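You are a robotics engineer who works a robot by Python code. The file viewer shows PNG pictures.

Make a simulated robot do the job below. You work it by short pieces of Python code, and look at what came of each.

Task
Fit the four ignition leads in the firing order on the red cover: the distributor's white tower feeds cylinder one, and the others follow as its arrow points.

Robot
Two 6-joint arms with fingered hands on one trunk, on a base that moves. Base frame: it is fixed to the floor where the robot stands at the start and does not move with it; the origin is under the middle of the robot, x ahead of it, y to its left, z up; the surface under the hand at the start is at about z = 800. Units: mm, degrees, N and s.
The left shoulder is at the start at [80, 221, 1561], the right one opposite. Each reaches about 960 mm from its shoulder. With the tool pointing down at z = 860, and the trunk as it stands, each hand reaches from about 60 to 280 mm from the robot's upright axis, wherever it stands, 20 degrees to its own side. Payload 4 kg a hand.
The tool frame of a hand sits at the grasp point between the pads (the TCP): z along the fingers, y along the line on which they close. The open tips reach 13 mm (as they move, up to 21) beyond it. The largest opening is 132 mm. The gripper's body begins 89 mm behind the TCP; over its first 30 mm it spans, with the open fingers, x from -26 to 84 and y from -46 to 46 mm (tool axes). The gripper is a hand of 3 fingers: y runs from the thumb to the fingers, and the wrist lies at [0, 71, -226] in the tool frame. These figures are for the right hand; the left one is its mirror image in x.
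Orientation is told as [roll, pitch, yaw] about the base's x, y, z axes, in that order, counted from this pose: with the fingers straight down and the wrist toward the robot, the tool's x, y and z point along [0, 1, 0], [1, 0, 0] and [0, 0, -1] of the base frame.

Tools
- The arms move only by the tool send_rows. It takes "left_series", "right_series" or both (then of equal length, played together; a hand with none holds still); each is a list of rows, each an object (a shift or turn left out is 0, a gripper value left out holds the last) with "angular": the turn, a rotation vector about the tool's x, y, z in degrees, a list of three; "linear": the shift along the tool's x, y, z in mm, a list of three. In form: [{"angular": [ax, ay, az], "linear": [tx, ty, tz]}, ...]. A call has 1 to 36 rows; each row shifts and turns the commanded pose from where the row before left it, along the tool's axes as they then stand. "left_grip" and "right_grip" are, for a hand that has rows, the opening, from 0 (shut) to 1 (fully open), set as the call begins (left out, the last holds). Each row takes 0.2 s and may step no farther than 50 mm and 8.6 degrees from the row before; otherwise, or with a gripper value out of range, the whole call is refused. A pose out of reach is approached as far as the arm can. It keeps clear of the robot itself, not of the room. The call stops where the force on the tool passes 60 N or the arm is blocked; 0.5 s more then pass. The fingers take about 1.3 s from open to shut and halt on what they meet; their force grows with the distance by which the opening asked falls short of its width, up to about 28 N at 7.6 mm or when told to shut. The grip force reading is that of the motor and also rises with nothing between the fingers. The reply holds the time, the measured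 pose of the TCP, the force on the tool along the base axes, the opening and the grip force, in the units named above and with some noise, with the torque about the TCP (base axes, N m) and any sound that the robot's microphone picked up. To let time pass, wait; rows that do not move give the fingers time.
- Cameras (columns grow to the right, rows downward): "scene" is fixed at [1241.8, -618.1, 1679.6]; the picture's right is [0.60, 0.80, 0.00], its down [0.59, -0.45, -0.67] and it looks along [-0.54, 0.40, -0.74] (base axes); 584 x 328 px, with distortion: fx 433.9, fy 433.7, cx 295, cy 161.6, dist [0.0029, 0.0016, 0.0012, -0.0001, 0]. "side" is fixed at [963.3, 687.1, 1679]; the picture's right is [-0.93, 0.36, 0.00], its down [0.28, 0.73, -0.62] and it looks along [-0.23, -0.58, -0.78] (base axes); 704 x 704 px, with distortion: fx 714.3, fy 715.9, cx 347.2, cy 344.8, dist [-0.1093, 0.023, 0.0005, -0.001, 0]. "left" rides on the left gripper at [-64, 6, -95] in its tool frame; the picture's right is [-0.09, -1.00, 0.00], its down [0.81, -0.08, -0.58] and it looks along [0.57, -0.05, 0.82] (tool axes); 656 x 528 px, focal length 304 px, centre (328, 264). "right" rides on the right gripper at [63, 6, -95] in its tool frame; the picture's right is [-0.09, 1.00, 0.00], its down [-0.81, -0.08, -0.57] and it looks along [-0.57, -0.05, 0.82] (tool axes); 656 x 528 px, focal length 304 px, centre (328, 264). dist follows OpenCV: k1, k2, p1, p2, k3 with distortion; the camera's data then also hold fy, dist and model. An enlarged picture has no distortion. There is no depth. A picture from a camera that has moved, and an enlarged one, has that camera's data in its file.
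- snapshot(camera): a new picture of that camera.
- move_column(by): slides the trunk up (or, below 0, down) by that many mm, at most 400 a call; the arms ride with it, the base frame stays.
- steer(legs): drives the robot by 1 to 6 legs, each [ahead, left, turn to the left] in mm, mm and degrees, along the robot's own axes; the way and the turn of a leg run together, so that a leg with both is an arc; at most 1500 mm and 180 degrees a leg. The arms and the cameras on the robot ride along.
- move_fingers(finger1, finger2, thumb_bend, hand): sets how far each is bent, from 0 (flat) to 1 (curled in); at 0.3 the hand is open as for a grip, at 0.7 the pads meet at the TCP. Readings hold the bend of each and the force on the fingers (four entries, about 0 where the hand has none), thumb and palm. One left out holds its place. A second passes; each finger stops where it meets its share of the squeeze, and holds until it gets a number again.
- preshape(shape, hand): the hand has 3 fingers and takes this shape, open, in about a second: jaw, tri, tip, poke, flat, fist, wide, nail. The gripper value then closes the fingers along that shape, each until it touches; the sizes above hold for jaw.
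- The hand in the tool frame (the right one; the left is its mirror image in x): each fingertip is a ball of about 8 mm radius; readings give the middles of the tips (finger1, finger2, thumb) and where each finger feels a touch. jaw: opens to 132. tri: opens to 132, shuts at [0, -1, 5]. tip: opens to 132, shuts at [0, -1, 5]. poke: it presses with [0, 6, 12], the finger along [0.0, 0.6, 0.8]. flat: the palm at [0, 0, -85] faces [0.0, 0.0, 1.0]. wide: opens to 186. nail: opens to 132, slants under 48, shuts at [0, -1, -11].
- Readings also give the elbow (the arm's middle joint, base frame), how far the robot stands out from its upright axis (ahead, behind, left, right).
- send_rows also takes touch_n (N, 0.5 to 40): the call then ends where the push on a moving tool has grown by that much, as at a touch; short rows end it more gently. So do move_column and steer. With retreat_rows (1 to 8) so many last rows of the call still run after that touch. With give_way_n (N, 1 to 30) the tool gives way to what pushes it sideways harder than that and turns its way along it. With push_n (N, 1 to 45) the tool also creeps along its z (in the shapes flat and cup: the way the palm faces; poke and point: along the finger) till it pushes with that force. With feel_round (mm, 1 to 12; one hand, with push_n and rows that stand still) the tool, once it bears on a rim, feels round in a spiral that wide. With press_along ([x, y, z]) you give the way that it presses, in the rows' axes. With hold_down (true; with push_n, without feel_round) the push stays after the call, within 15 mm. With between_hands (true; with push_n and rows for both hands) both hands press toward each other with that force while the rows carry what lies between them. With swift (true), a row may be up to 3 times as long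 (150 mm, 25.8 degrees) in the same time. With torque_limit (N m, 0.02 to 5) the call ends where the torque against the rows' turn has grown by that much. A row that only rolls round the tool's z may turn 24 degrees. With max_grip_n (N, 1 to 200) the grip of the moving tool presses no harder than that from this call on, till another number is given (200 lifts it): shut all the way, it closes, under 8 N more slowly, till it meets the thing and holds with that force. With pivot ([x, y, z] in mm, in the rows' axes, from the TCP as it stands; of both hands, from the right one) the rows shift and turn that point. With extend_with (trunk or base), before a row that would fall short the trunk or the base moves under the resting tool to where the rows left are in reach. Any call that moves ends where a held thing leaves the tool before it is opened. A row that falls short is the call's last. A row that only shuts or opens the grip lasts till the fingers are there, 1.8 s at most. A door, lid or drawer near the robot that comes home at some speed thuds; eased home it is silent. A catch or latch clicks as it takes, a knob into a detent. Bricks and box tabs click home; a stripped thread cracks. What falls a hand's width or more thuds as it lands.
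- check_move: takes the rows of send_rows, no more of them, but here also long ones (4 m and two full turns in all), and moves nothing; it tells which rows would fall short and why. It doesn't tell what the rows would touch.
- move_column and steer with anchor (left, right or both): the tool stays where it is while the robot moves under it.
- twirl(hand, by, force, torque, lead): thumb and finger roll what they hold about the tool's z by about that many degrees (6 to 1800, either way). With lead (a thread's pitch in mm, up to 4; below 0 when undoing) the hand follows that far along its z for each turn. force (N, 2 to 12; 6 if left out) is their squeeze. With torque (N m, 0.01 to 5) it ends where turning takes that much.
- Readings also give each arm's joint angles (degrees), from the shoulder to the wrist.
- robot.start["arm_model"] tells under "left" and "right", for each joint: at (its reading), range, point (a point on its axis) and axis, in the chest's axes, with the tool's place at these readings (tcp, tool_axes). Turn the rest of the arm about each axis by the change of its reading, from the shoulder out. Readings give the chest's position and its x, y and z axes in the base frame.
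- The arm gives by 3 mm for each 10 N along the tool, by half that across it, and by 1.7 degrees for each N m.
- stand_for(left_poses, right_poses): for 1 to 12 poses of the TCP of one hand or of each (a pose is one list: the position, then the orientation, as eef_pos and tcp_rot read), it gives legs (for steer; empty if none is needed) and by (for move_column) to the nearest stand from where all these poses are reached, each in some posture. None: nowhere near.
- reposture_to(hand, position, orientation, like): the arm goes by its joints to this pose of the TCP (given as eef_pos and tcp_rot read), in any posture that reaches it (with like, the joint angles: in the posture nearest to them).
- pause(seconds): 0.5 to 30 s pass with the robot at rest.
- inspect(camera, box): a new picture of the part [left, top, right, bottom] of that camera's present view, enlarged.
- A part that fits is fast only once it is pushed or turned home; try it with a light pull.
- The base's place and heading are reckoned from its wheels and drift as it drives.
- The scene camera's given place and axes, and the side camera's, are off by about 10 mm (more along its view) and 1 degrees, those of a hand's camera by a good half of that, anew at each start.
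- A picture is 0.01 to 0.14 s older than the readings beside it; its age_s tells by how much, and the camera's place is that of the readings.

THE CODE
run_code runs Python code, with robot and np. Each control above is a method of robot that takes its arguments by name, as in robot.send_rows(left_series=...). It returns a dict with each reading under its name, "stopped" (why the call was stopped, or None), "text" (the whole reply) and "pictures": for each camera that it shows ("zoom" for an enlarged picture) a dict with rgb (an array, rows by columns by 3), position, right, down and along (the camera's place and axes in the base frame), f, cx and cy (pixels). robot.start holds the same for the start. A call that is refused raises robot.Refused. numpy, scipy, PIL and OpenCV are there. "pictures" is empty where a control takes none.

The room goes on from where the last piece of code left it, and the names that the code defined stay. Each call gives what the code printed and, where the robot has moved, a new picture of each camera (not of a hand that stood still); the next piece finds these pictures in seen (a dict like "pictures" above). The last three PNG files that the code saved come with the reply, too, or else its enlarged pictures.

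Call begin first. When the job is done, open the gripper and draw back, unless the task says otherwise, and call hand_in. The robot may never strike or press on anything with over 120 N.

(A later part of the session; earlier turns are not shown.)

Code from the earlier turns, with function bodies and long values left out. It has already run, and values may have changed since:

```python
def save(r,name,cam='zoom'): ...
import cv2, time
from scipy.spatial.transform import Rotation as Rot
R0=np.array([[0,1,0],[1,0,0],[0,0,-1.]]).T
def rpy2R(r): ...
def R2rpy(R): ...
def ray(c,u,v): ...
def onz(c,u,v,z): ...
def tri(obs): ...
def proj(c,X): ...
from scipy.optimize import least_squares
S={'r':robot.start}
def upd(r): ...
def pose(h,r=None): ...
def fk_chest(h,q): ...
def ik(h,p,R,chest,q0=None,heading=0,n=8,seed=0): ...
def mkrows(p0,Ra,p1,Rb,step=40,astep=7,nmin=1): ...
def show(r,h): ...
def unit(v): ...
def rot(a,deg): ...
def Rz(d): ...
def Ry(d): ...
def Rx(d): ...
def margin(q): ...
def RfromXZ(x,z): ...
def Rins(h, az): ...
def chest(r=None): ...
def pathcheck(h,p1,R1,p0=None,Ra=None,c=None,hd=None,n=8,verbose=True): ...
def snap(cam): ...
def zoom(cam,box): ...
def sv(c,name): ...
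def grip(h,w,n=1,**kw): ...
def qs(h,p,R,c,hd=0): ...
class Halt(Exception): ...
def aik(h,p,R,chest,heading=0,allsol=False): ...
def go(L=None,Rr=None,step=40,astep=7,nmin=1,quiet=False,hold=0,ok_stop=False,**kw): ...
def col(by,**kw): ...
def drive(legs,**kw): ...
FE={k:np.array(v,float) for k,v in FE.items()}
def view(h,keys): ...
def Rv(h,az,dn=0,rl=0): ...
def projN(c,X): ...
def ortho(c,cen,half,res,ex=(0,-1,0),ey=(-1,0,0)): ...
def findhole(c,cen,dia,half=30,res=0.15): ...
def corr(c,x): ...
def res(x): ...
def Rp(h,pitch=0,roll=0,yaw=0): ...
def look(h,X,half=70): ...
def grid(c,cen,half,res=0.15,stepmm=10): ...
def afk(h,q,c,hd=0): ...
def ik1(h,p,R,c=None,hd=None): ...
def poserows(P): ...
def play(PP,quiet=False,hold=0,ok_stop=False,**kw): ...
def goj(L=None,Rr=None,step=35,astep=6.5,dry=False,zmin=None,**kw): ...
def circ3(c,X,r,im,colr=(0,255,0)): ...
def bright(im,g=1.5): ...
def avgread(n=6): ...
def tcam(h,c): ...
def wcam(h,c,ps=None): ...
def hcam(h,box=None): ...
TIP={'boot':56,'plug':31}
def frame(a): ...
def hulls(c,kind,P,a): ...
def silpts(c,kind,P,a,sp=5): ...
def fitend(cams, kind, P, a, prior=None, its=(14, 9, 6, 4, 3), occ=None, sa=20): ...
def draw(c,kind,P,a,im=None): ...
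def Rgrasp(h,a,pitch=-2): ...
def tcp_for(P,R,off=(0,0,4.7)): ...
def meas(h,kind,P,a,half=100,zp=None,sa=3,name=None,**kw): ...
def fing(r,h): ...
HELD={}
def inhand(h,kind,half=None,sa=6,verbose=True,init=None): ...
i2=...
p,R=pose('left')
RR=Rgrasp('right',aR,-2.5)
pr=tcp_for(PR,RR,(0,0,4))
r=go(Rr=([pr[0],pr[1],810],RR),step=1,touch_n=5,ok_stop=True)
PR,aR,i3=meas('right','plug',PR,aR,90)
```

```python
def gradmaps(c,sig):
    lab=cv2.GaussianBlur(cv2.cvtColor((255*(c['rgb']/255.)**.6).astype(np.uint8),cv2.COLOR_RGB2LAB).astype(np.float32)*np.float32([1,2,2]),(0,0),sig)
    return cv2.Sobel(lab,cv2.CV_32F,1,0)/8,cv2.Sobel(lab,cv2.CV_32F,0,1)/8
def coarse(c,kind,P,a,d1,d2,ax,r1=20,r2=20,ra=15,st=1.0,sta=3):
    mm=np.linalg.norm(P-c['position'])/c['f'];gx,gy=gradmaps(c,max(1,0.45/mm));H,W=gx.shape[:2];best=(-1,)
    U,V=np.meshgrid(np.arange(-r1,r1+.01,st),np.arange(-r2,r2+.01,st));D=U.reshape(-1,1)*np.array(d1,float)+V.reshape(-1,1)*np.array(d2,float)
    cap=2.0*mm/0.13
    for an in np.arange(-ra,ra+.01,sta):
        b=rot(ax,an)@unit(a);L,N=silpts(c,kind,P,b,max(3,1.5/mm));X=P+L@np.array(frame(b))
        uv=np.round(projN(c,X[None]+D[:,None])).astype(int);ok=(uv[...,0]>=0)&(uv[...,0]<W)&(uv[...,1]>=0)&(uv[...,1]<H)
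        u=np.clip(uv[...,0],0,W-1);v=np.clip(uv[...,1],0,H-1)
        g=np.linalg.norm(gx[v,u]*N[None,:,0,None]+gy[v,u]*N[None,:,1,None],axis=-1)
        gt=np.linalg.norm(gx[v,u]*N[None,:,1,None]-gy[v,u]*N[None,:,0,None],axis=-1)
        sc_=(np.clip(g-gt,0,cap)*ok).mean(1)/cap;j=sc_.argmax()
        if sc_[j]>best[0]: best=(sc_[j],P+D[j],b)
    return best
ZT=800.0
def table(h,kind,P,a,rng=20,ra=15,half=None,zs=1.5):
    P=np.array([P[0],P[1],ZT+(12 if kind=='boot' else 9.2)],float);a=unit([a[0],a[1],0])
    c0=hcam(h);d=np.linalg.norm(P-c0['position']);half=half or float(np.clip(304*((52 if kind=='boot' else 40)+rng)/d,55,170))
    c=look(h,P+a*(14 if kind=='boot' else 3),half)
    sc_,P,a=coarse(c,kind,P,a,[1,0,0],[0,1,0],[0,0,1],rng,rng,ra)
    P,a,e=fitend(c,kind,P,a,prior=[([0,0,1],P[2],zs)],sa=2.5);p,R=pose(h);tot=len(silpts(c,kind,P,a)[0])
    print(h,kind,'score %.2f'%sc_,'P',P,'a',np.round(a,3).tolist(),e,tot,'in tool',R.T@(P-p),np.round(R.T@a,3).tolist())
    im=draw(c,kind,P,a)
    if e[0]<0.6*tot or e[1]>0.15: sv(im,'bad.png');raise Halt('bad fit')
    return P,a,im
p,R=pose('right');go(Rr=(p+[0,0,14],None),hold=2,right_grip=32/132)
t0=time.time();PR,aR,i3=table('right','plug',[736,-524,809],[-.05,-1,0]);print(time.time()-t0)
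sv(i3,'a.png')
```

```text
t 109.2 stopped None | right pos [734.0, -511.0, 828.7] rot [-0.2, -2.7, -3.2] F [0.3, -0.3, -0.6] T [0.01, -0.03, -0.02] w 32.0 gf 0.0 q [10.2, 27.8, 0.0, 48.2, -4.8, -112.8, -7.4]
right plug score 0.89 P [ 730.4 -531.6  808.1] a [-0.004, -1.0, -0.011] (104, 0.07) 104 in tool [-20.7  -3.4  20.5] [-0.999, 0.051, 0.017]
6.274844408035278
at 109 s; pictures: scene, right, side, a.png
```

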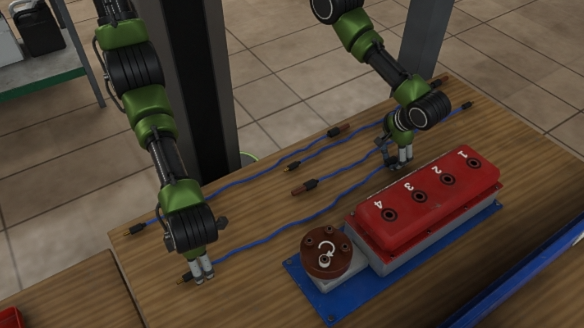

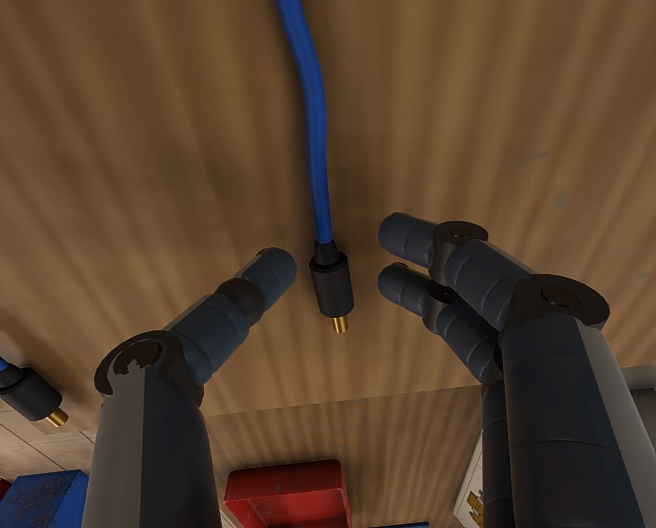

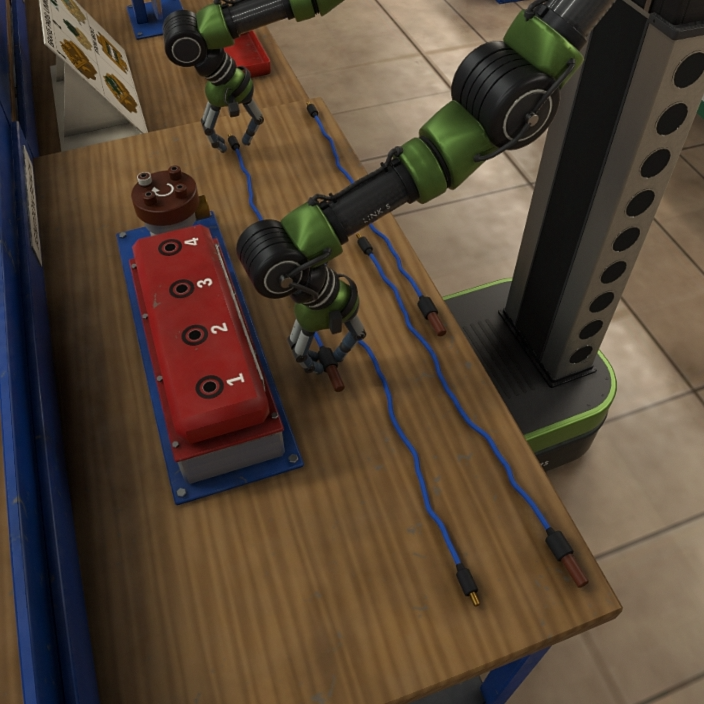

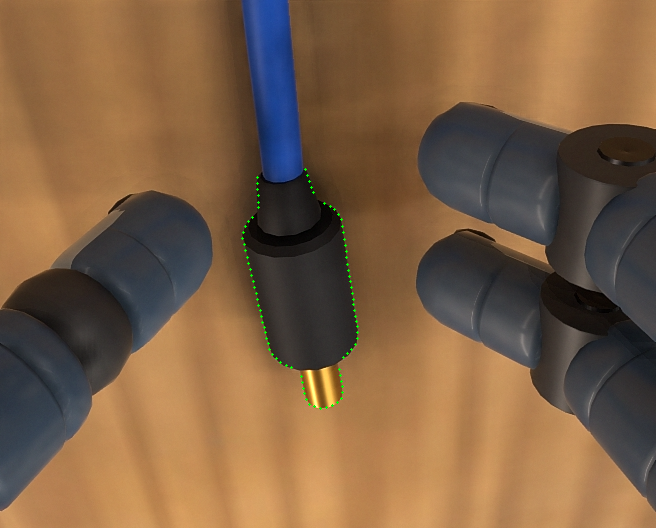

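```python
def settle(h,p,R,tol=0.5,n=3,**kw):
    for i in range(n):
        p0,Ra=pose(h)
        if np.linalg.norm(p-p0)<tol and np.degrees(Rot.from_matrix(Ra.T@R).magnitude())<0.3: break
        go(**{('L' if h=='left' else 'Rr'):(p,R)},hold=1,quiet=True,**kw)
    return pose(h)[0]-p
RR=Rgrasp('right',aR,0.5);pr=tcp_for(PR,RR,(-10.5,0,5));print(pr)
pathcheck('right',[pr[0],pr[1],819],RR)
print(settle('right',np.array([pr[0],pr[1],819]),RR,step=5))
r=grip('right',26)
PR,aR,i3=table('right','plug',PR,aR,rng=4,ra=3)
pr=tcp_for(PR,RR,(-10.5,0,5))
r=go(Rr=([pr[0],pr[1],809],RR),step=1,touch_n=4,ok_stop=True);fing(r,'right');print(r.get('right_touch'))
PR,aR,i3=table('right','plug',PR,aR,rng=4,ra=3)
r=upd(robot.send_rows(right_series=[{}]*4,right_grip=0,max_grip_n=10));fing(r,'right');print(r.get('right_touch'))
p,R=pose('right')
i4=inhand('right','plug',init=(R.T@(PR-p),R.T@aR))
sv(np.hstack([i3,i4]),'a.png')
```

```text
[ 730.5 -521.1  813.1]
right margins [2, 2, 2, 2, 3, 3, 3, 4, 4] end q [  10.5   32.3    0.    38.4   -7.3 -110.8  -10.6]
[-0.3  0.2 -0.4]
right plug score 0.95 P [ 730.3 -531.5  808. ] a [-0.003, -1.0, -0.007] (149, 0.07) 149 in tool [-10.6   0.2  10.5] [-1.0, 0.002, 0.007]
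t 114.7 stopped stopped in row 8 (right hand): the force on the tool changed by as much as was asked; the commanded pose now lies on the row's line, as far along as the tool got | right pos [731.7, -520.6, 814.9] rot [0.1, 0.4, -0.2] F [-0.8, 0.7, 1.9] T [0.02, -0.02, -0.01] w 25.3 gf 0.0 q [10.9, 32.9, 0.0, 36.3, -7.1, -108.8, -10.5]
right w 25.3 gf 0.0 [1.3, 0.5, 0.0, 0.0, 0.0, 0.1] [[11.8, 22.1, 5.3], [-12.6, 20.0, 4.9], [-0.1, -22.0, 4.2]] F [-0.8, 0.7, 1.9]
[[11.3, 20.2, 15.3], [-11.9, 19.0, 15.0], None]
right plug score 0.87 P [ 730.9 -531.4  808.4] a [-0.001, -1.0, -0.008] (149, 0.06) 149 in tool [-10.8  -0.7   6.5] [-1.0, 0.002, 0.006]
right w 9.4 gf 10.0 [3.7, 6.4, 0.1, 0.1, 10.2, 0.0] [[12.3, 11.4, 4.7], [-11.8, 14.6, 6.3], [0.2, -14.7, 4.0]] F [0.5, -0.2, 1.2]
[[11.3, 6.6, 5.7], [-11.0, 9.9, 7.4], [-0.3, -7.2, 3.8]]
right plug in tool P [-11.5   0.2   6.8] a [-0.998, -0.062, 0.018] tip [-42.5  -1.7   7.3] (125, 0.05)
at 116 s; pictures: scene, right, side, a.png
```

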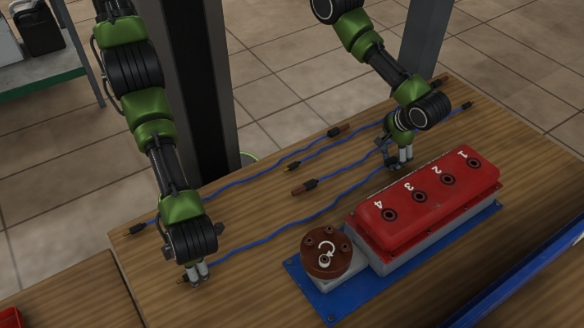

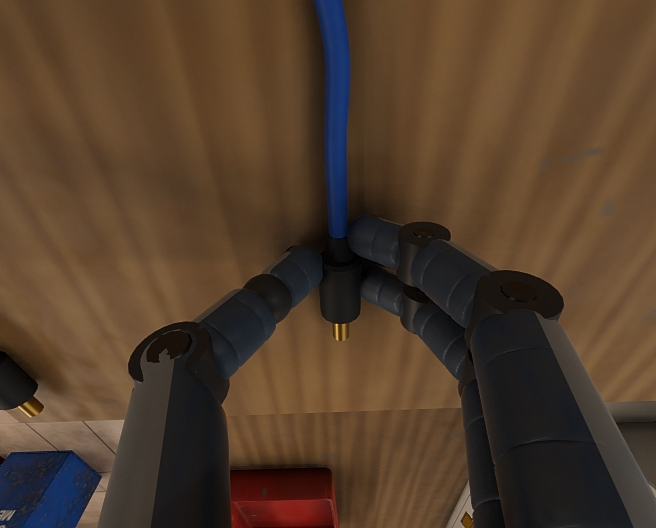

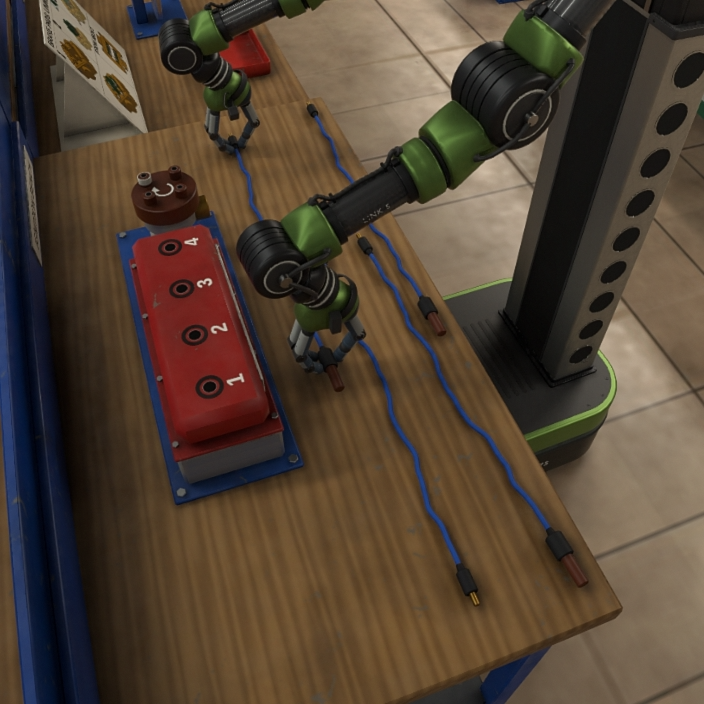

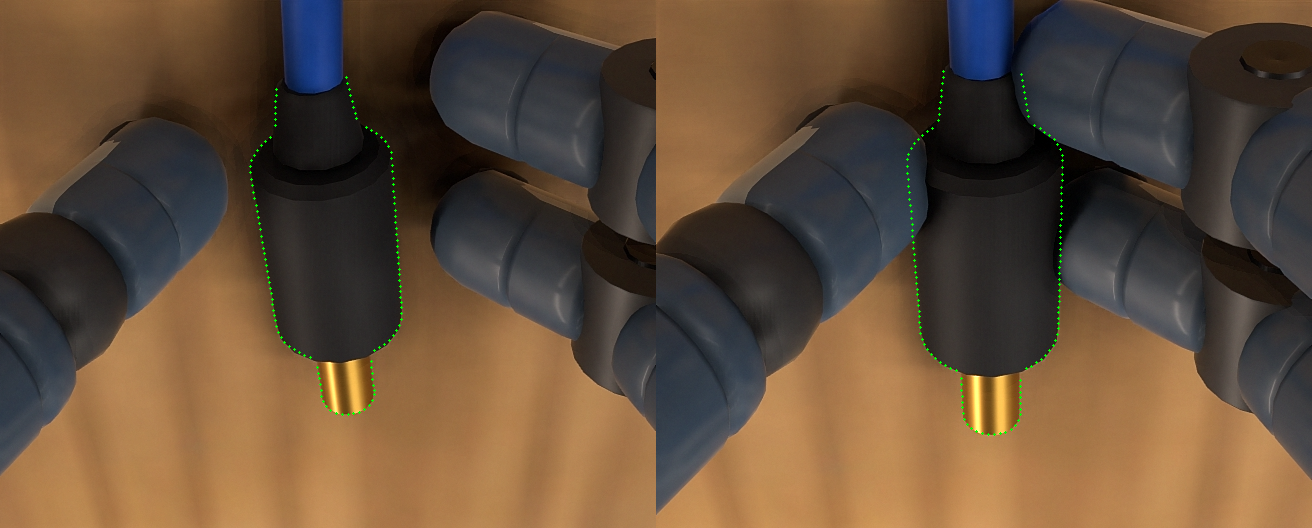

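```python
def ih(h,kind=None,**kw):
    return inhand(h,kind or HELD[h][2],init=HELD[h][:2],**kw)
r=col(12);fing(r,'right');ih('right')
for i in range(3):
    r=upd(robot.pause(seconds=3));fing(r,'right');i4=ih('right')
sv(i4,'a.png')
```

```text
col None [193.9, -199.8, 1503.3] [752.1, 65.2, 838.3] [731.4, -520.9, 826.0]
right w 10.0 gf 10.2 [3.9, 5.7, 0.0, 0.0, 10.5, 0.0] [[12.3, 11.4, 4.7], [-12.5, 14.9, 5.3], [0.2, -14.7, 4.0]] F [0.1, 0.1, 0.7]
right plug in tool P [-11.8   0.3   6.7] a [-0.998, -0.065, 0.017] tip [-42.7  -1.7   7.2] (122, 0.05)
right w 10.0 gf 9.8 [3.9, 5.6, 0.0, 0.0, 10.6, 0.1] [[12.3, 11.4, 4.7], [-12.5, 14.9, 5.3], [0.2, -14.7, 4.0]] F [0.4, 0.1, -0.2]
right plug in tool P [-11.6   0.4   6.5] a [-0.998, -0.065, 0.017] tip [-42.5  -1.7   7. ] (123, 0.05)
right w 10.0 gf 9.8 [3.8, 5.6, 0.1, 0.0, 10.6, 0.0] [[12.3, 11.4, 4.7], [-12.5, 14.9, 5.3], [0.2, -14.7, 4.0]] F [0.2, 0.1, -0.7]
right plug in tool P [-11.7   0.4   6.6] a [-0.998, -0.065, 0.016] tip [-42.6  -1.7   7.1] (122, 0.05)
right w 10.0 gf 10.0 [3.9, 5.6, 0.0, 0.1, 10.6, 0.0] [[12.3, 11.4, 4.7], [-12.5, 14.9, 5.3], [0.2, -14.7, 4.0]] F [1.2, -0.3, -0.4]
right plug in tool P [-11.7   0.4   6.6] a [-0.998, -0.065, 0.017] tip [-42.6  -1.7   7.1] (122, 0.05)
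at 126 s; pictures: scene, right, left, side, a.png
```

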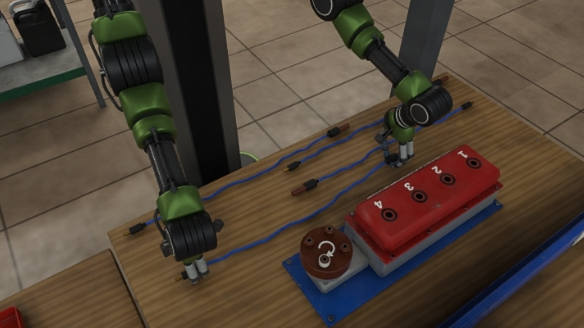

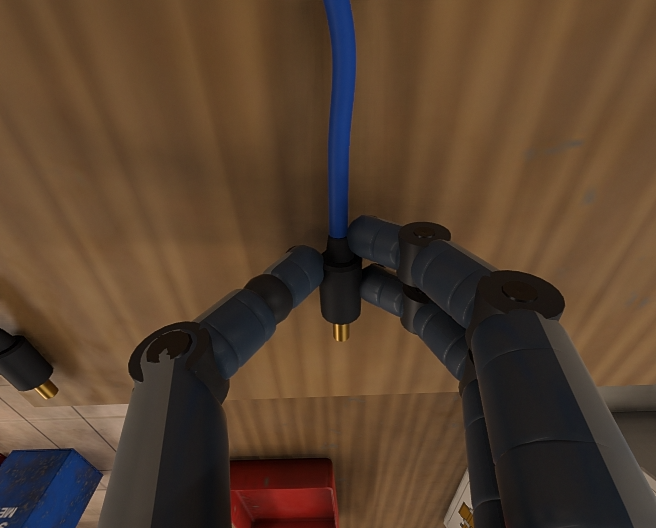

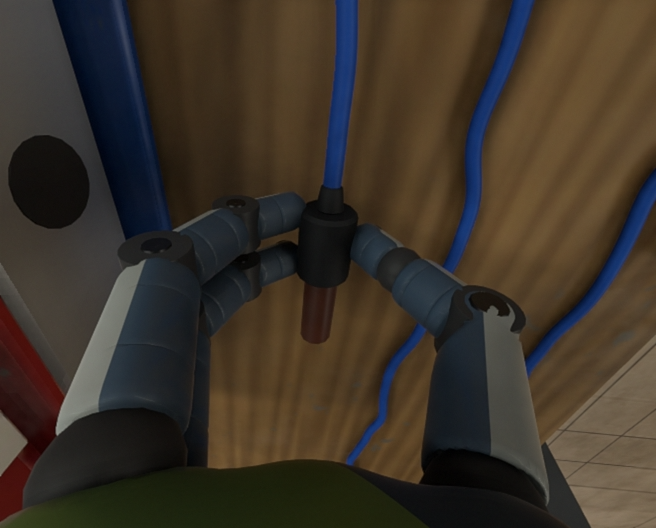

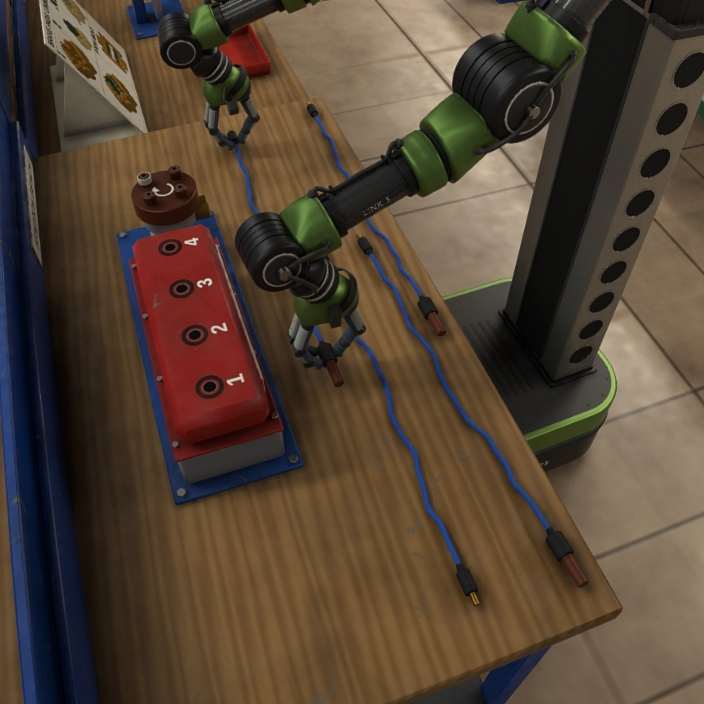

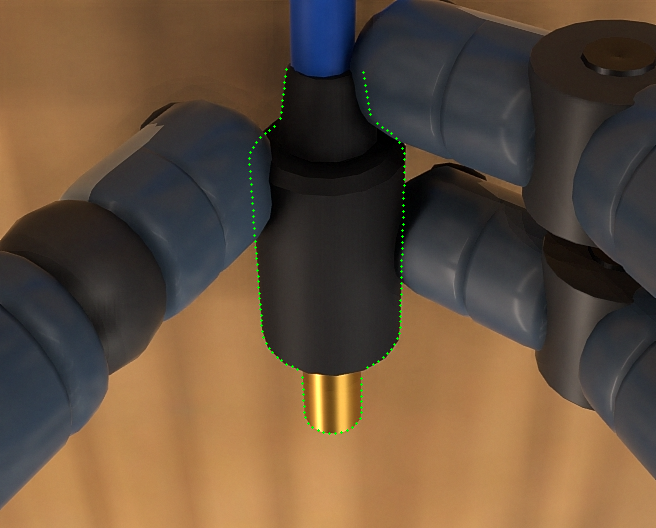

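```python
p,R=pose('left');pathcheck('left',[p[0],p[1],815],R)
r=go(L=([p[0],p[1],816.5],None),step=4,touch_n=3,ok_stop=True)
r=grip('left',36,2)
p,R=pose('left')
PL,aL,i1=table('left','boot',p+R@HELD['left'][0],R@HELD['left'][1],rng=8,ra=6)
RL=Rgrasp('left',aL,-1);pl=tcp_for(PL,RL,(11,0,4.6));print(pl)
print(settle('left',pl,RL,step=5))
PL,aL,i1=table('left','boot',PL,aL,rng=4,ra=3)
r=upd(robot.send_rows(left_series=[{}]*4,left_grip=0,max_grip_n=12));fing(r,'left');print(r.get('left_touch'))
p,R=pose('left')
i2=inhand('left','boot',init=(R.T@(PL-p),R.T@aL))
sv(np.hstack([i1,i2]),'a.png');fing(r,'right')
```

```text
left margins [3, 4, 5, 6, 7, 8, 9, 10, 11] end q [   4.8   35.6    0.    30.    -3.4 -104.1   -5.4]
t 128.5 stopped None | left pos [750.3, 64.8, 817.5] rot [-0.3, -1.7, -1.0] F [-0.1, 1.4, -0.9] T [0.02, 0.0, -0.02] w 18.8 gf 14.0 q [4.4, 35.7, 0.0, 29.9, -3.3, -103.6, -5.3]
left boot score 0.87 P [751.7  65.4 812. ] a [0.019, 1.0, 0.015] (168, 0.05) 168 in tool [0.4 1.2 5.7] [1.0, 0.002, -0.02]
[751.4  54.5 816.6]
[-0.6 -1.2 -0.7]
left boot score 0.87 P [752.5  64.9 810.6] a [0.019, 1.0, 0.017] (172, 0.07) 172 in tool [11.6  1.4  5.3] [1.0, 0.002, -0.016]
left w 16.3 gf 11.8 [3.5, 4.9, 0.1, 0.0, 9.8, 0.0] [[-11.2, 9.0, 4.5], [11.4, 16.0, 5.8], [0.1, -18.6, 3.9]] F [-0.8, 0.5, 0.1]
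[[-9.9, 3.3, 3.6], [11.4, 11.0, 4.2], [0.0, -12.7, 5.0]]
left boot in tool P [11.7 -1.5  5.1] a [1.0, 0.018, 0.011] tip [67.7 -0.5  5.7] (153, 0.07)
right w 10.0 gf 10.0 [3.9, 5.8, 0.1, 0.1, 10.6, 0.0] [[12.3, 11.4, 4.7], [-12.5, 14.9, 5.3], [0.2, -14.7, 4.0]] F [-0.5, 0.2, -0.6]
at 134 s; pictures: scene, left, side, a.png
```

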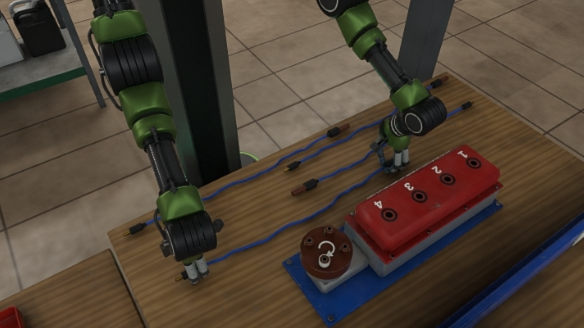

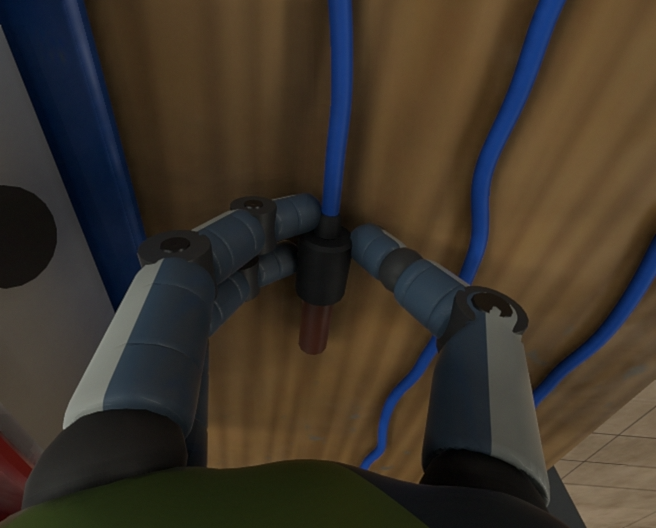

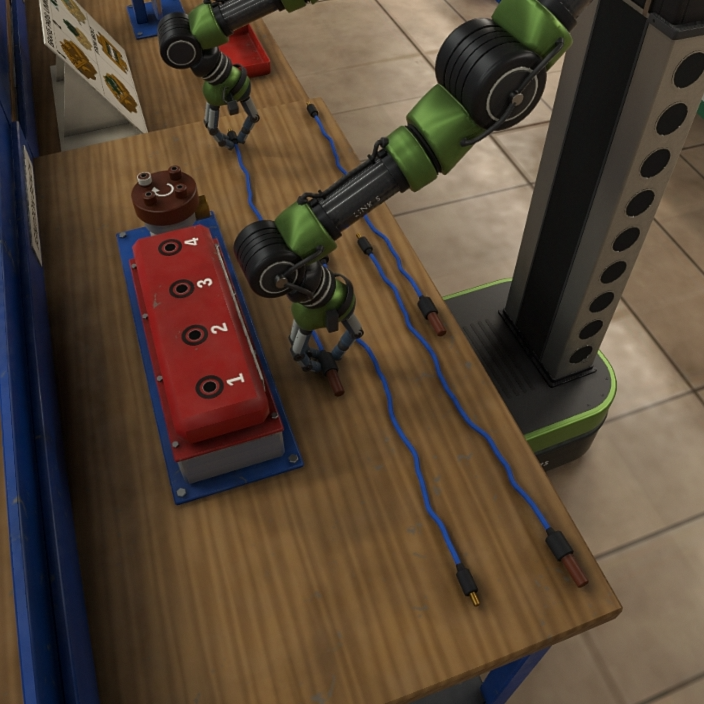

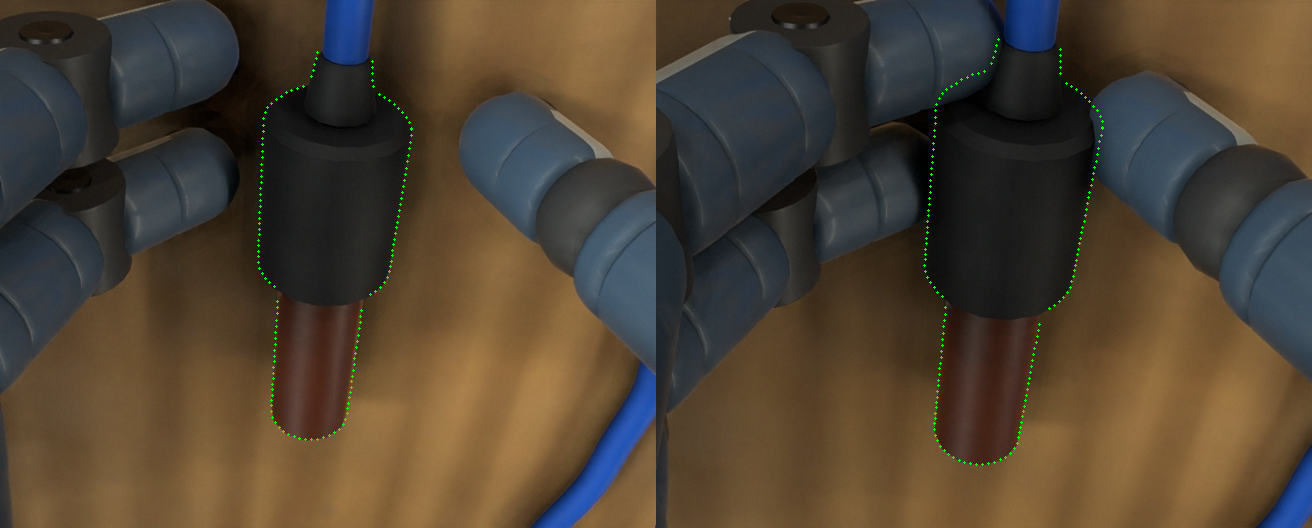

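```python
def Rheld(h,az):
    # hand orientation that makes the held end point straight down
    R=Rins(h,az);a=R@HELD[h][1];v=np.cross(a,[0,0,-1.]);s_=np.linalg.norm(v)
    return (rot(v,np.degrees(np.arcsin(s_))) if s_>1e-6 else np.eye(3))@R
p,R=pose('left');go(L=(p+[0,-4,10],None),step=4,quiet=True)
r=col(70);fing(r,'left');fing(r,'right')
tl=([790,30,1100],Rheld('left',0));tr=([790,-400,1100],Rheld('right',0))
goj(L=tl,Rr=tr,dry=True)
c,hd=chest();Q={h:(ik1(h,*pose(h)),ik1(h,*t)) for h,t in (('left',tl),('right',tr))}
for t in np.linspace(0,1,9):
    a,b=[afk(h,Q[h][0]+(Q[h][1]-Q[h][0])*t,c,hd)[0] for h in Q];print(a,b,round(np.linalg.norm(a-b)))
```

```text
col None [194.0, -201.2, 1573.7] [751.2, 50.9, 896.6] [731.8, -519.7, 895.9]
left w 16.1 gf 11.5 [3.9, 5.3, 0.1, 0.1, 10.5, 0.1] [[-11.2, 9.0, 4.5], [11.4, 16.0, 5.8], [0.1, -18.6, 3.9]] F [0.3, 0.6, -1.0]
right w 10.0 gf 9.7 [3.9, 5.8, 0.0, 0.0, 10.6, 0.1] [[12.3, 11.4, 4.7], [-12.5, 14.9, 5.3], [0.2, -14.7, 4.0]] F [-0.9, 0.1, 0.4]
left 20 q [ 15.7 -10.1   0.   90.7  96.6 -56.2 -10.2] margin 56 box [751.2 -51.6 878.4] [ 816.6   50.9 1100. ]
right 20 q [  9.  -11.2   0.   92.9  93.  -49.4 -10.4] margin 54 box [ 731.8 -519.7  875.1] [ 818. -356. 1100.]
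[751.2  50.9 896.6] [ 731.8 -519.7  895.9] 571
[762.7  13.3 879.9] [ 752.8 -470.5  877.2] 484
[777.7 -18.6 880.8] [ 774.5 -426.   877.4] 407
[793.4 -41.  897.8] [ 794.2 -390.4  894.9] 349
[806.8 -51.2 928. ] [ 809.1 -366.6  926.5] 315
[815.1 -48.1 967.6] [ 817.1 -356.4  967.7] 308
[ 815.9  -32.1 1012.2] [ 816.8 -359.8 1013.6] 328
[ 807.7   -5.1 1057.7] [ 807.7 -375.3 1059.2] 370
[ 790.   30. 1100.] [ 790. -400. 1100.] 430
at 137 s; pictures: scene, right, left, side
```

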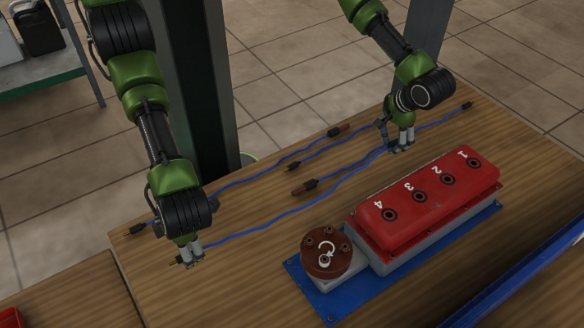

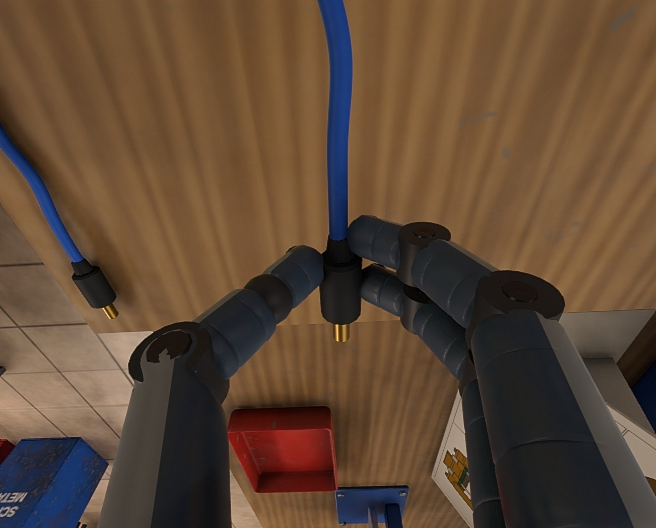

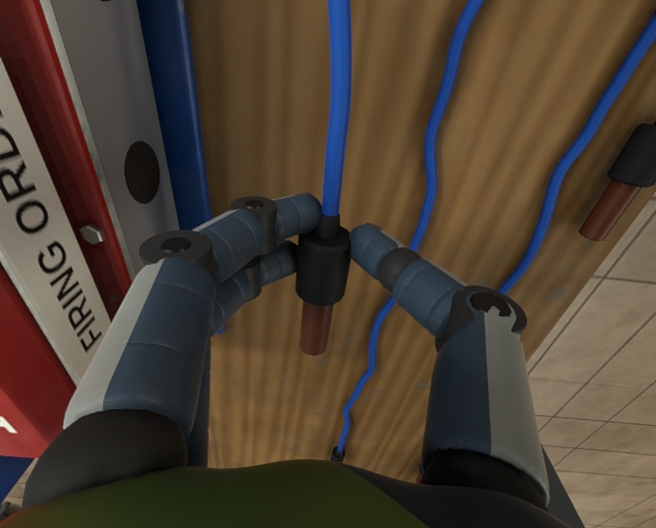

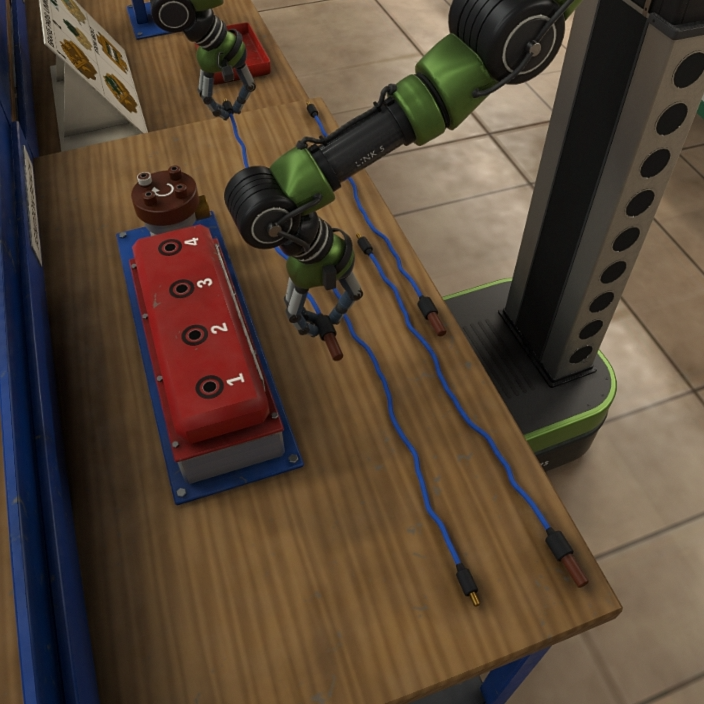

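```python
def mixpath(h,p0,q0,p1,q1,n,c,hd):
    P=[];Q=[];q=q0.copy()
    for t in np.linspace(0,1,n+1):
        p=p0+(p1-p0)*t;w=q0[4:]+(q1[4:]-q0[4:])*t
        s=least_squares(lambda x:afk(h,np.r_[x[0],x[1],0,x[2],w],c,hd)[0]-p,q[[0,1,3]],bounds=([-107,-66,14],[107,124,147]))
        q=np.r_[s.x[0],s.x[1],0,s.x[2],w];P.append(afk(h,q,c,hd)[:2]);Q.append(q)
        if np.linalg.norm(s.fun)>1: raise Halt(f'{h} path unreachable at {t}')
    return P,Q
def gom(L=None,Rr=None,step=30,astep=6,dry=False,**kw):
    T={h:t for h,t in (('left',L),('right',Rr)) if t is not None};c,hd=chest();A={}
    for h,(p,R) in T.items():
        q0=ik1(h,*pose(h));q1=ik1(h,p,R)
        if q0 is None or q1 is None or margin(q1)<1.5: raise Halt(f'{h} unreachable {q0} {q1}')
        A[h]=(pose(h)[0],q0,np.array(p,float),q1)
    n=6
    while True:
        Z={h:mixpath(h,*A[h],n,c,hd) for h in A}
        k=max(max(np.linalg.norm(w['linear'])/step,np.linalg.norm(w['angular'])/astep) for P,_ in Z.values() for w in poserows(P))
        if k<=1: break
        n=int(np.ceil(n*k*1.02))
    if dry:
        for h,(P,Q) in Z.items():
            print(h,n,'margins',[round(margin(q)) for q in Q[::max(1,n//6)]],'end',Q[-1]);print('  wrist',[afk(h,q,c,hd)[2].round().tolist() for q in Q[::max(1,n//4)]])
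        return
    return play({h:Z[h][0] for h in Z},**kw)
tl=([770,40,1100],Rheld('left',0));tr=([770,-410,1100],Rheld('right',0))
gom(L=tl,Rr=tr,dry=True)
r=gom(L=tl,Rr=tr,astep=4.5,hold=2);fing(r,'left');fing(r,'right')
sv(np.hstack([ih('left'),ih('right')]),'a.png')
```

```text
Traceback (most recent call last):
  File "code34", line 28, in <module>
    gom(L=tl,Rr=tr,dry=True)
    ~~~^^^^^^^^^^^^^^^^^^^^^
  File "code34", line 18, in gom
    Z={h:mixpath(h,*A[h],n,c,hd) for h in A}
         ~~~~~~~^^^^^^^^^^^^^^^^
  File "code34", line 8, in mixpath
    if np.linalg.norm(s.fun)>1: raise Halt(f'{h} path unreachable at {t}')
                                ^^^^^^^^^^^^^^^^^^^^^^^^^^^^^^^^^^^^^^^^^^
Halt: left path unreachable at 0.16666666666666666
at 137 s; pictures: none, as the robot has not moved
```

```python
def mixpath(h,p0,q0,p1,q1,n,c,hd,ez=2.0):
    P=[];Q=[];q=q0.copy()
    for t in np.linspace(0,1,n+1):
        p=p0+(p1-p0)*t;w=q0[4:]+(q1[4:]-q0[4:])*t
        p[2]=p0[2]+(p1[2]-p0[2])*((1-(1-t)**ez) if p1[2]>p0[2] else t**ez)
        s=least_squares(lambda x:afk(h,np.r_[x[0],x[1],0,x[2],w],c,hd)[0]-p,np.clip(q[[0,1,3]],[-106,-65,15],[106,123,146]),bounds=([-107,-66,14],[107,124,147]))
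        q=np.r_[s.x[0],s.x[1],0,s.x[2],w];P.append(afk(h,q,c,hd)[:2]);Q.append(q)
        if np.linalg.norm(s.fun)>1: raise Halt(f'{h} path unreachable at {t}')
    return P,Q
tl=([770,40,1130],Rheld('left',0));tr=([770,-410,1130],Rheld('right',0))
gom(L=tl,Rr=tr,dry=True)
c,hd=chest()
for h,t in (('left',tl),('right',tr)):
    P,Q=mixpath(h,pose(h)[0],ik1(h,*pose(h)),np.array(t[0],float),ik1(h,*t),10,c,hd);print(np.array(Q)[:,3])
```

```text
Traceback (most recent call last):
  File "code35", line 12, in <module>
    gom(L=tl,Rr=tr,dry=True)
    ~~~^^^^^^^^^^^^^^^^^^^^^
  File "code34", line 18, in gom
    Z={h:mixpath(h,*A[h],n,c,hd) for h in A}
         ~~~~~~~^^^^^^^^^^^^^^^^
  File "code35", line 9, in mixpath
    if np.linalg.norm(s.fun)>1: raise Halt(f'{h} path unreachable at {t}')
                                ^^^^^^^^^^^^^^^^^^^^^^^^^^^^^^^^^^^^^^^^^^
Halt: left path unreachable at 0.16666666666666666
at 137 s; pictures: none, as the robot has not moved
```

```python
c,hd=chest();h='left';q0=ik1(h,*pose(h));q1=ik1(h,*tl);print(q0,q1,c,hd)
t=1/6;p=pose(h)[0]+(np.array(tl[0])-pose(h)[0])*t;w=q0[4:]+(q1[4:]-q0[4:])*t
s=least_squares(lambda x:afk(h,np.r_[x[0],x[1],0,x[2],w],c,hd)[0]-p,q0[[0,1,3]],bounds=([-107,-66,14],[107,124,147]));print(s.x,s.fun,s.status)
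print(afk(h,q0,c,hd)[0],pose(h)[0])
```

```text
[   3.3   33.9    0.    35.2   -2.8 -108.2   -4. ] [ 18.6 -13.6   0.   98.9  93.  -58.8  -4.4] [ 194.  -201.2 1573.7] -0.2
[10.4 45.3 14. ] [ 20.1   1.2 -26.3] 2
[751.2  50.9 896.6] [751.2  50.9 896.6]
at 137 s; pictures: none, as the robot has not moved
```

```python
ml=([770,40,960],Ry(-35)@R0);mr=([760,-480,960],Ry(-35)@R0)
gom(L=ml,Rr=mr,dry=True)
pathcheck('left',*tl,p0=np.array(ml[0],float),Ra=ml[1]);pathcheck('right',*tr,p0=np.array(mr[0],float),Ra=mr[1])
```

```text
Traceback (most recent call last):
  File "code37", line 3, in <module>
    gom(L=ml,Rr=mr,dry=True)
    ~~~^^^^^^^^^^^^^^^^^^^^^
  File "code34", line 18, in gom
    Z={h:mixpath(h,*A[h],n,c,hd) for h in A}
         ~~~~~~~^^^^^^^^^^^^^^^^
  File "code35", line 9, in mixpath
    if np.linalg.norm(s.fun)>1: raise Halt(f'{h} path unreachable at {t}')
                                ^^^^^^^^^^^^^^^^^^^^^^^^^^^^^^^^^^^^^^^^^^
Halt: left path unreachable at 0.3333333333333333
at 137 s; pictures: none, as the robot has not moved
```

```python
def pm(h,A,B,c=None,hd=None,n=8,skip=0):
    if c is None: c,hd=chest()
    rv=Rot.from_matrix(A[1].T@B[1]).as_rotvec();ms=[]
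    for t in np.linspace(0,1,n+1)[skip:]:
        q=ik1(h,np.array(A[0])+(np.array(B[0])-np.array(A[0]))*t,A[1]@Rot.from_rotvec(rv*t).as_matrix(),c,hd)
        ms.append(-99 if q is None else round(min(margin(q),q[3]-18)))
    return ms
for pit in [-25,-35,-45]:
  for x,z in [(770,920),(790,930),(790,950),(770,950)]:
    o=[]
    for h,y,t in (('left',40,tl),('right',-480,tr)):
        M=(np.array([x,y,z],float),Ry(pit)@R0);o+=[min(pm(h,pose(h),M)),min(pm(h,M,t))]
    print(pit,x,z,o)
```

```text
-25 770 920 [6, 14, 5, 14]
-25 790 930 [6, 13, 5, 14]
-25 790 950 [5, 10, 4, 10]
-25 770 950 [4, 9, 3, 9]
-35 770 920 [6, 23, 5, 24]
-35 790 930 [6, 22, 5, 23]
-35 790 950 [5, 19, 4, 19]
-35 770 950 [5, 18, 4, 18]
-45 770 920 [6, 35, 5, 35]
-45 790 930 [6, 34, 5, 34]
-45 790 950 [6, 30, 5, 30]
-45 770 950 [5, 30, 4, 30]
at 137 s; pictures: none, as the robot has not moved
```

```python
go(L=([770,40,945],Ry(-35)@R0),Rr=([770,-480,945],Ry(-35)@R0),astep=4.5,step=25)
r=go(L=tl,Rr=tr,astep=4.5,step=25,hold=2);fing(r,'left');fing(r,'right')
sv(np.hstack([ih('left'),ih('right')]),'a.png')
```

```text
t 139.1 stopped None | left pos [768.9, 39.6, 946.3] rot [-0.6, -35.0, 0.5] F [0.1, 1.0, -0.7] T [0.02, -0.01, 0.0] w 15.7 gf 12.1 q [2.4, 7.2, 0.0, 83.4, 0.2, -95.4, -2.2]
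t 139.1 stopped None | right pos [768.8, -481.3, 946.4] rot [0.2, -34.9, -0.3] F [-0.3, 0.2, -0.2] T [0.0, 0.0, -0.02] w 10.0 gf 10.2 q [8.3, 7.9, 0.0, 82.7, -0.5, -95.5, -8.0]
t 145.1 stopped None | left pos [769.4, 38.7, 1130.6] rot [-89.5, 0.7, 89.8] F [0.3, -0.2, 0.0] T [0.05, 0.04, -0.01] w 15.6 gf 12.4 q [17.6, -13.2, 0.0, 98.0, 93.3, -57.9, -5.3]
t 145.1 stopped None | right pos [771.3, -410.2, 1129.7] rot [89.3, -3.6, -90.2] F [-0.3, 0.1, 0.4] T [-0.03, -0.02, -0.02] w 10.0 gf 10.2 q [12.4, -14.6, 0.0, 100.2, 89.8, -52.1, -5.7]
left w 15.6 gf 12.4 [2.7, 5.6, 0.0, 0.0, 10.9, 0.0] [[-11.2, 9.0, 4.5], [11.4, 16.0, 5.8], [0.1, -18.6, 3.9]] F [0.3, -0.2, 0.0]
right w 10.0 gf 10.2 [2.9, 6.0, 0.0, 0.0, 10.7, 0.0] [[12.3, 11.4, 4.7], [-12.5, 14.9, 5.3], [0.2, -14.7, 4.0]] F [-0.3, 0.1, 0.4]
left boot in tool P [11.6 -1.4  5.3] a [1.0, 0.022, 0.001] tip [67.5 -0.2  5.3] (134, 0.09)
right plug in tool P [-12.    0.5   6.9] a [-0.999, -0.047, 0.006] tip [-43.   -0.9   7. ] (106, 0.04)
at 145 s; pictures: scene, right, left, side, a.png
```

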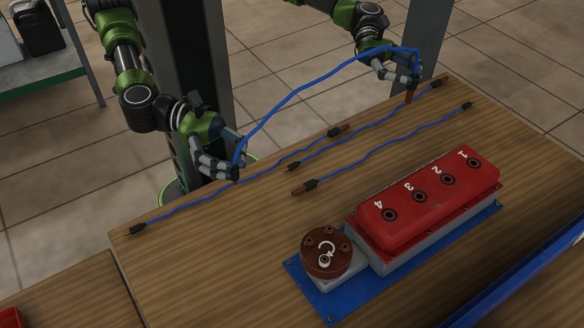

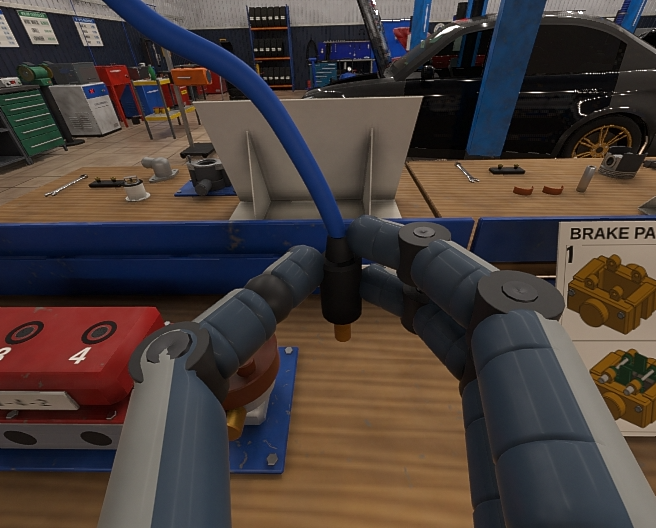

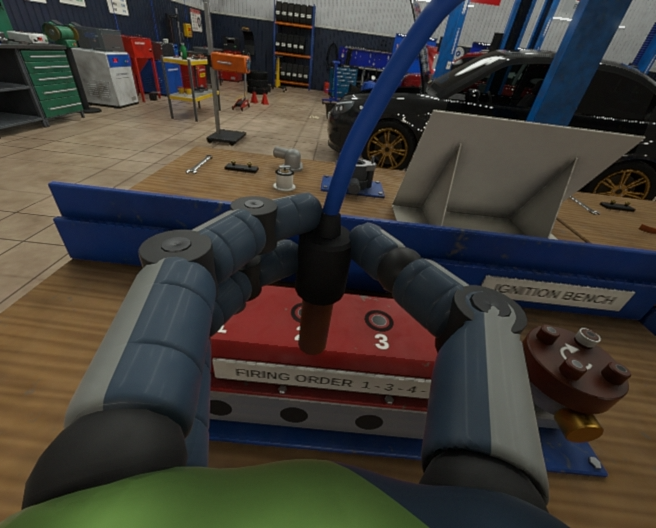

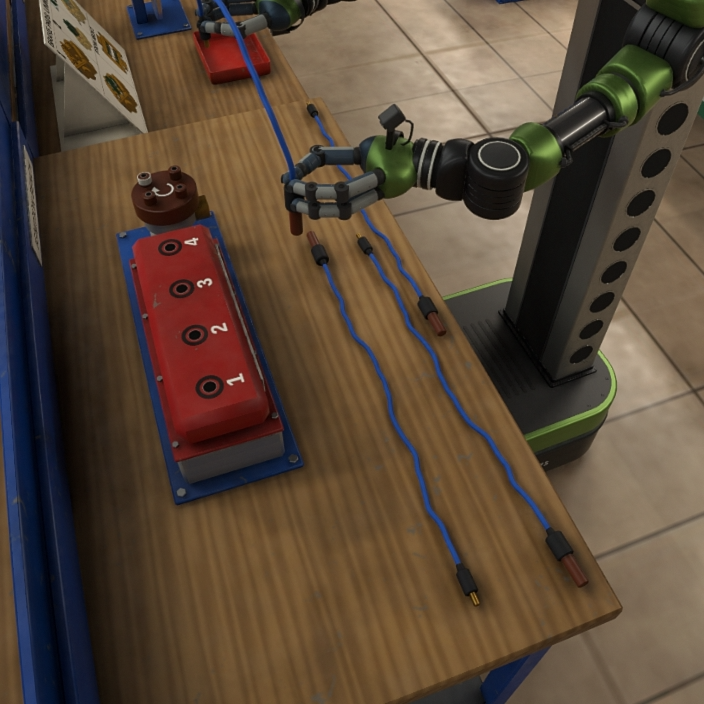

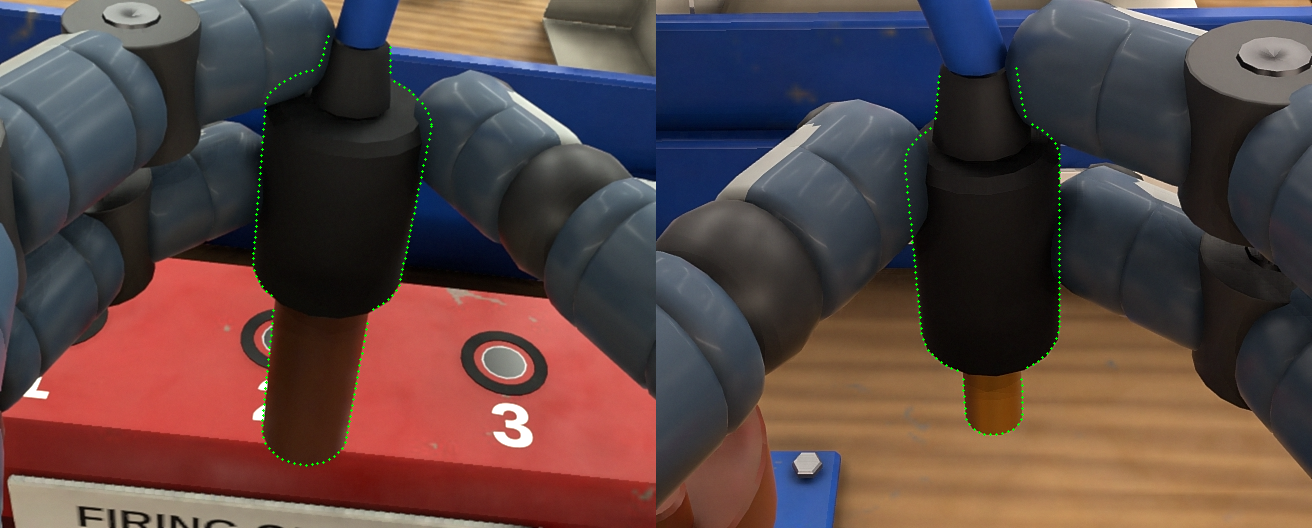

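```python
def tipw(h):
    p,R=pose(h);P,a,k=HELD[h];return p+R@(P+a*TIP[k]),R@a
def over(h,X,hgt,az):
    R=Rheld(h,az);P,a,k=HELD[h];return (np.array(X,float)+[0,0,hgt]-R@(P+a*TIP[k]),R)
def hole(h,key,half=8):
    X=FE[key];c0=hcam(h);d=np.linalg.norm(X-c0['position']);dia=18.1 if key[0]=='c' else 10.2
    c=look(h,X,float(max(55,304*(dia/2+half+6)/d)))
    b=findhole(c,X,dia,half=dia/2+half+3,res=0.1)
    im=bright(c['rgb'])
    if b is None: print('hole not found');return None,im
    t=np.linspace(0,2*np.pi,40)[:,None]
    for u,v in projN(c,b[0]+b[1]/2*(np.cos(t)*[1,0,0]+np.sin(t)*[0,1,0])): cv2.circle(im,(int(round(u)),int(round(v))),1,(0,255,0),-1)
    print(key,'seen at',b[0],'dia %.2f'%b[1],'prev',X)
    return b[0],im
col(-140)
go(L=([790,90,1050],Rheld('left',0)),Rr=([790,-350,1030],Rheld('right',0)),step=25,quiet=True)
a,b=over('left',FE['c1'],35,0),over('right',FE['W'],22,0)
pathcheck('left',*a);pathcheck('right',*b)
go(L=a,Rr=b,step=20,hold=2)
ih('left');ih('right')
X1,i1=hole('left','c1');X2,i2=hole('right','W');print(tipw('left'),tipw('right'))
sv(np.hstack([i1,i2]),'a.png')
```

```text
col None [189.3, -198.6, 1434.0] [770.0, 39.2, 989.3] [769.8, -409.1, 991.2]
left margins [43, 46, 49, 51, 52, 52, 52, 52, 52] end q [ 22.9  14.    0.   76.   90.9 -62.9   0.6]
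right margins [42, 45, 48, 51, 54, 57, 61, 64, 68] end q [ -4.9   8.3   0.   78.7  90.7 -35.5  -4.1]
t 151.7 stopped None | left pos [926.4, 133.6, 1041.2] rot [-90.1, 1.2, 89.9] F [-0.4, -0.1, -0.4] T [0.03, 0.03, -0.02] w 15.6 gf 11.7 q [23.0, 13.8, 0.0, 75.9, 91.2, -63.3, 0.0]
t 151.7 stopped None | right pos [922.2, -314.7, 1005.9] rot [90.0, -2.7, -90.3] F [0.8, -0.3, -0.5] T [-0.01, 0.01, 0.0] w 10.1 gf 10.0 q [-4.8, 7.4, 0.0, 79.3, 91.8, -34.8, -5.5]
left boot in tool P [11.7 -1.4  5.5] a [1.0, 0.026, 0.001] tip [67.7  0.   5.5] (137, 0.05)
right plug in tool P [-12.1   0.6   6.9] a [-0.999, -0.045, 0.008] tip [-43.1  -0.8   7.1] (106, 0.04)
c1 seen at [929.5 132.3 937.5] dia 18.01 prev [931.5 131.9 937.5]
W seen at [ 929.8 -315.6  940.6] dia 10.47 prev [ 928.6 -314.8  940.6]
(array([932. , 132.2, 973.5]), array([ 0.,  0., -1.])) (array([ 929.3, -315.9,  962.8]), array([ 0., -0., -1.]))
at 152 s; pictures: scene, right, left, side, a.png
```

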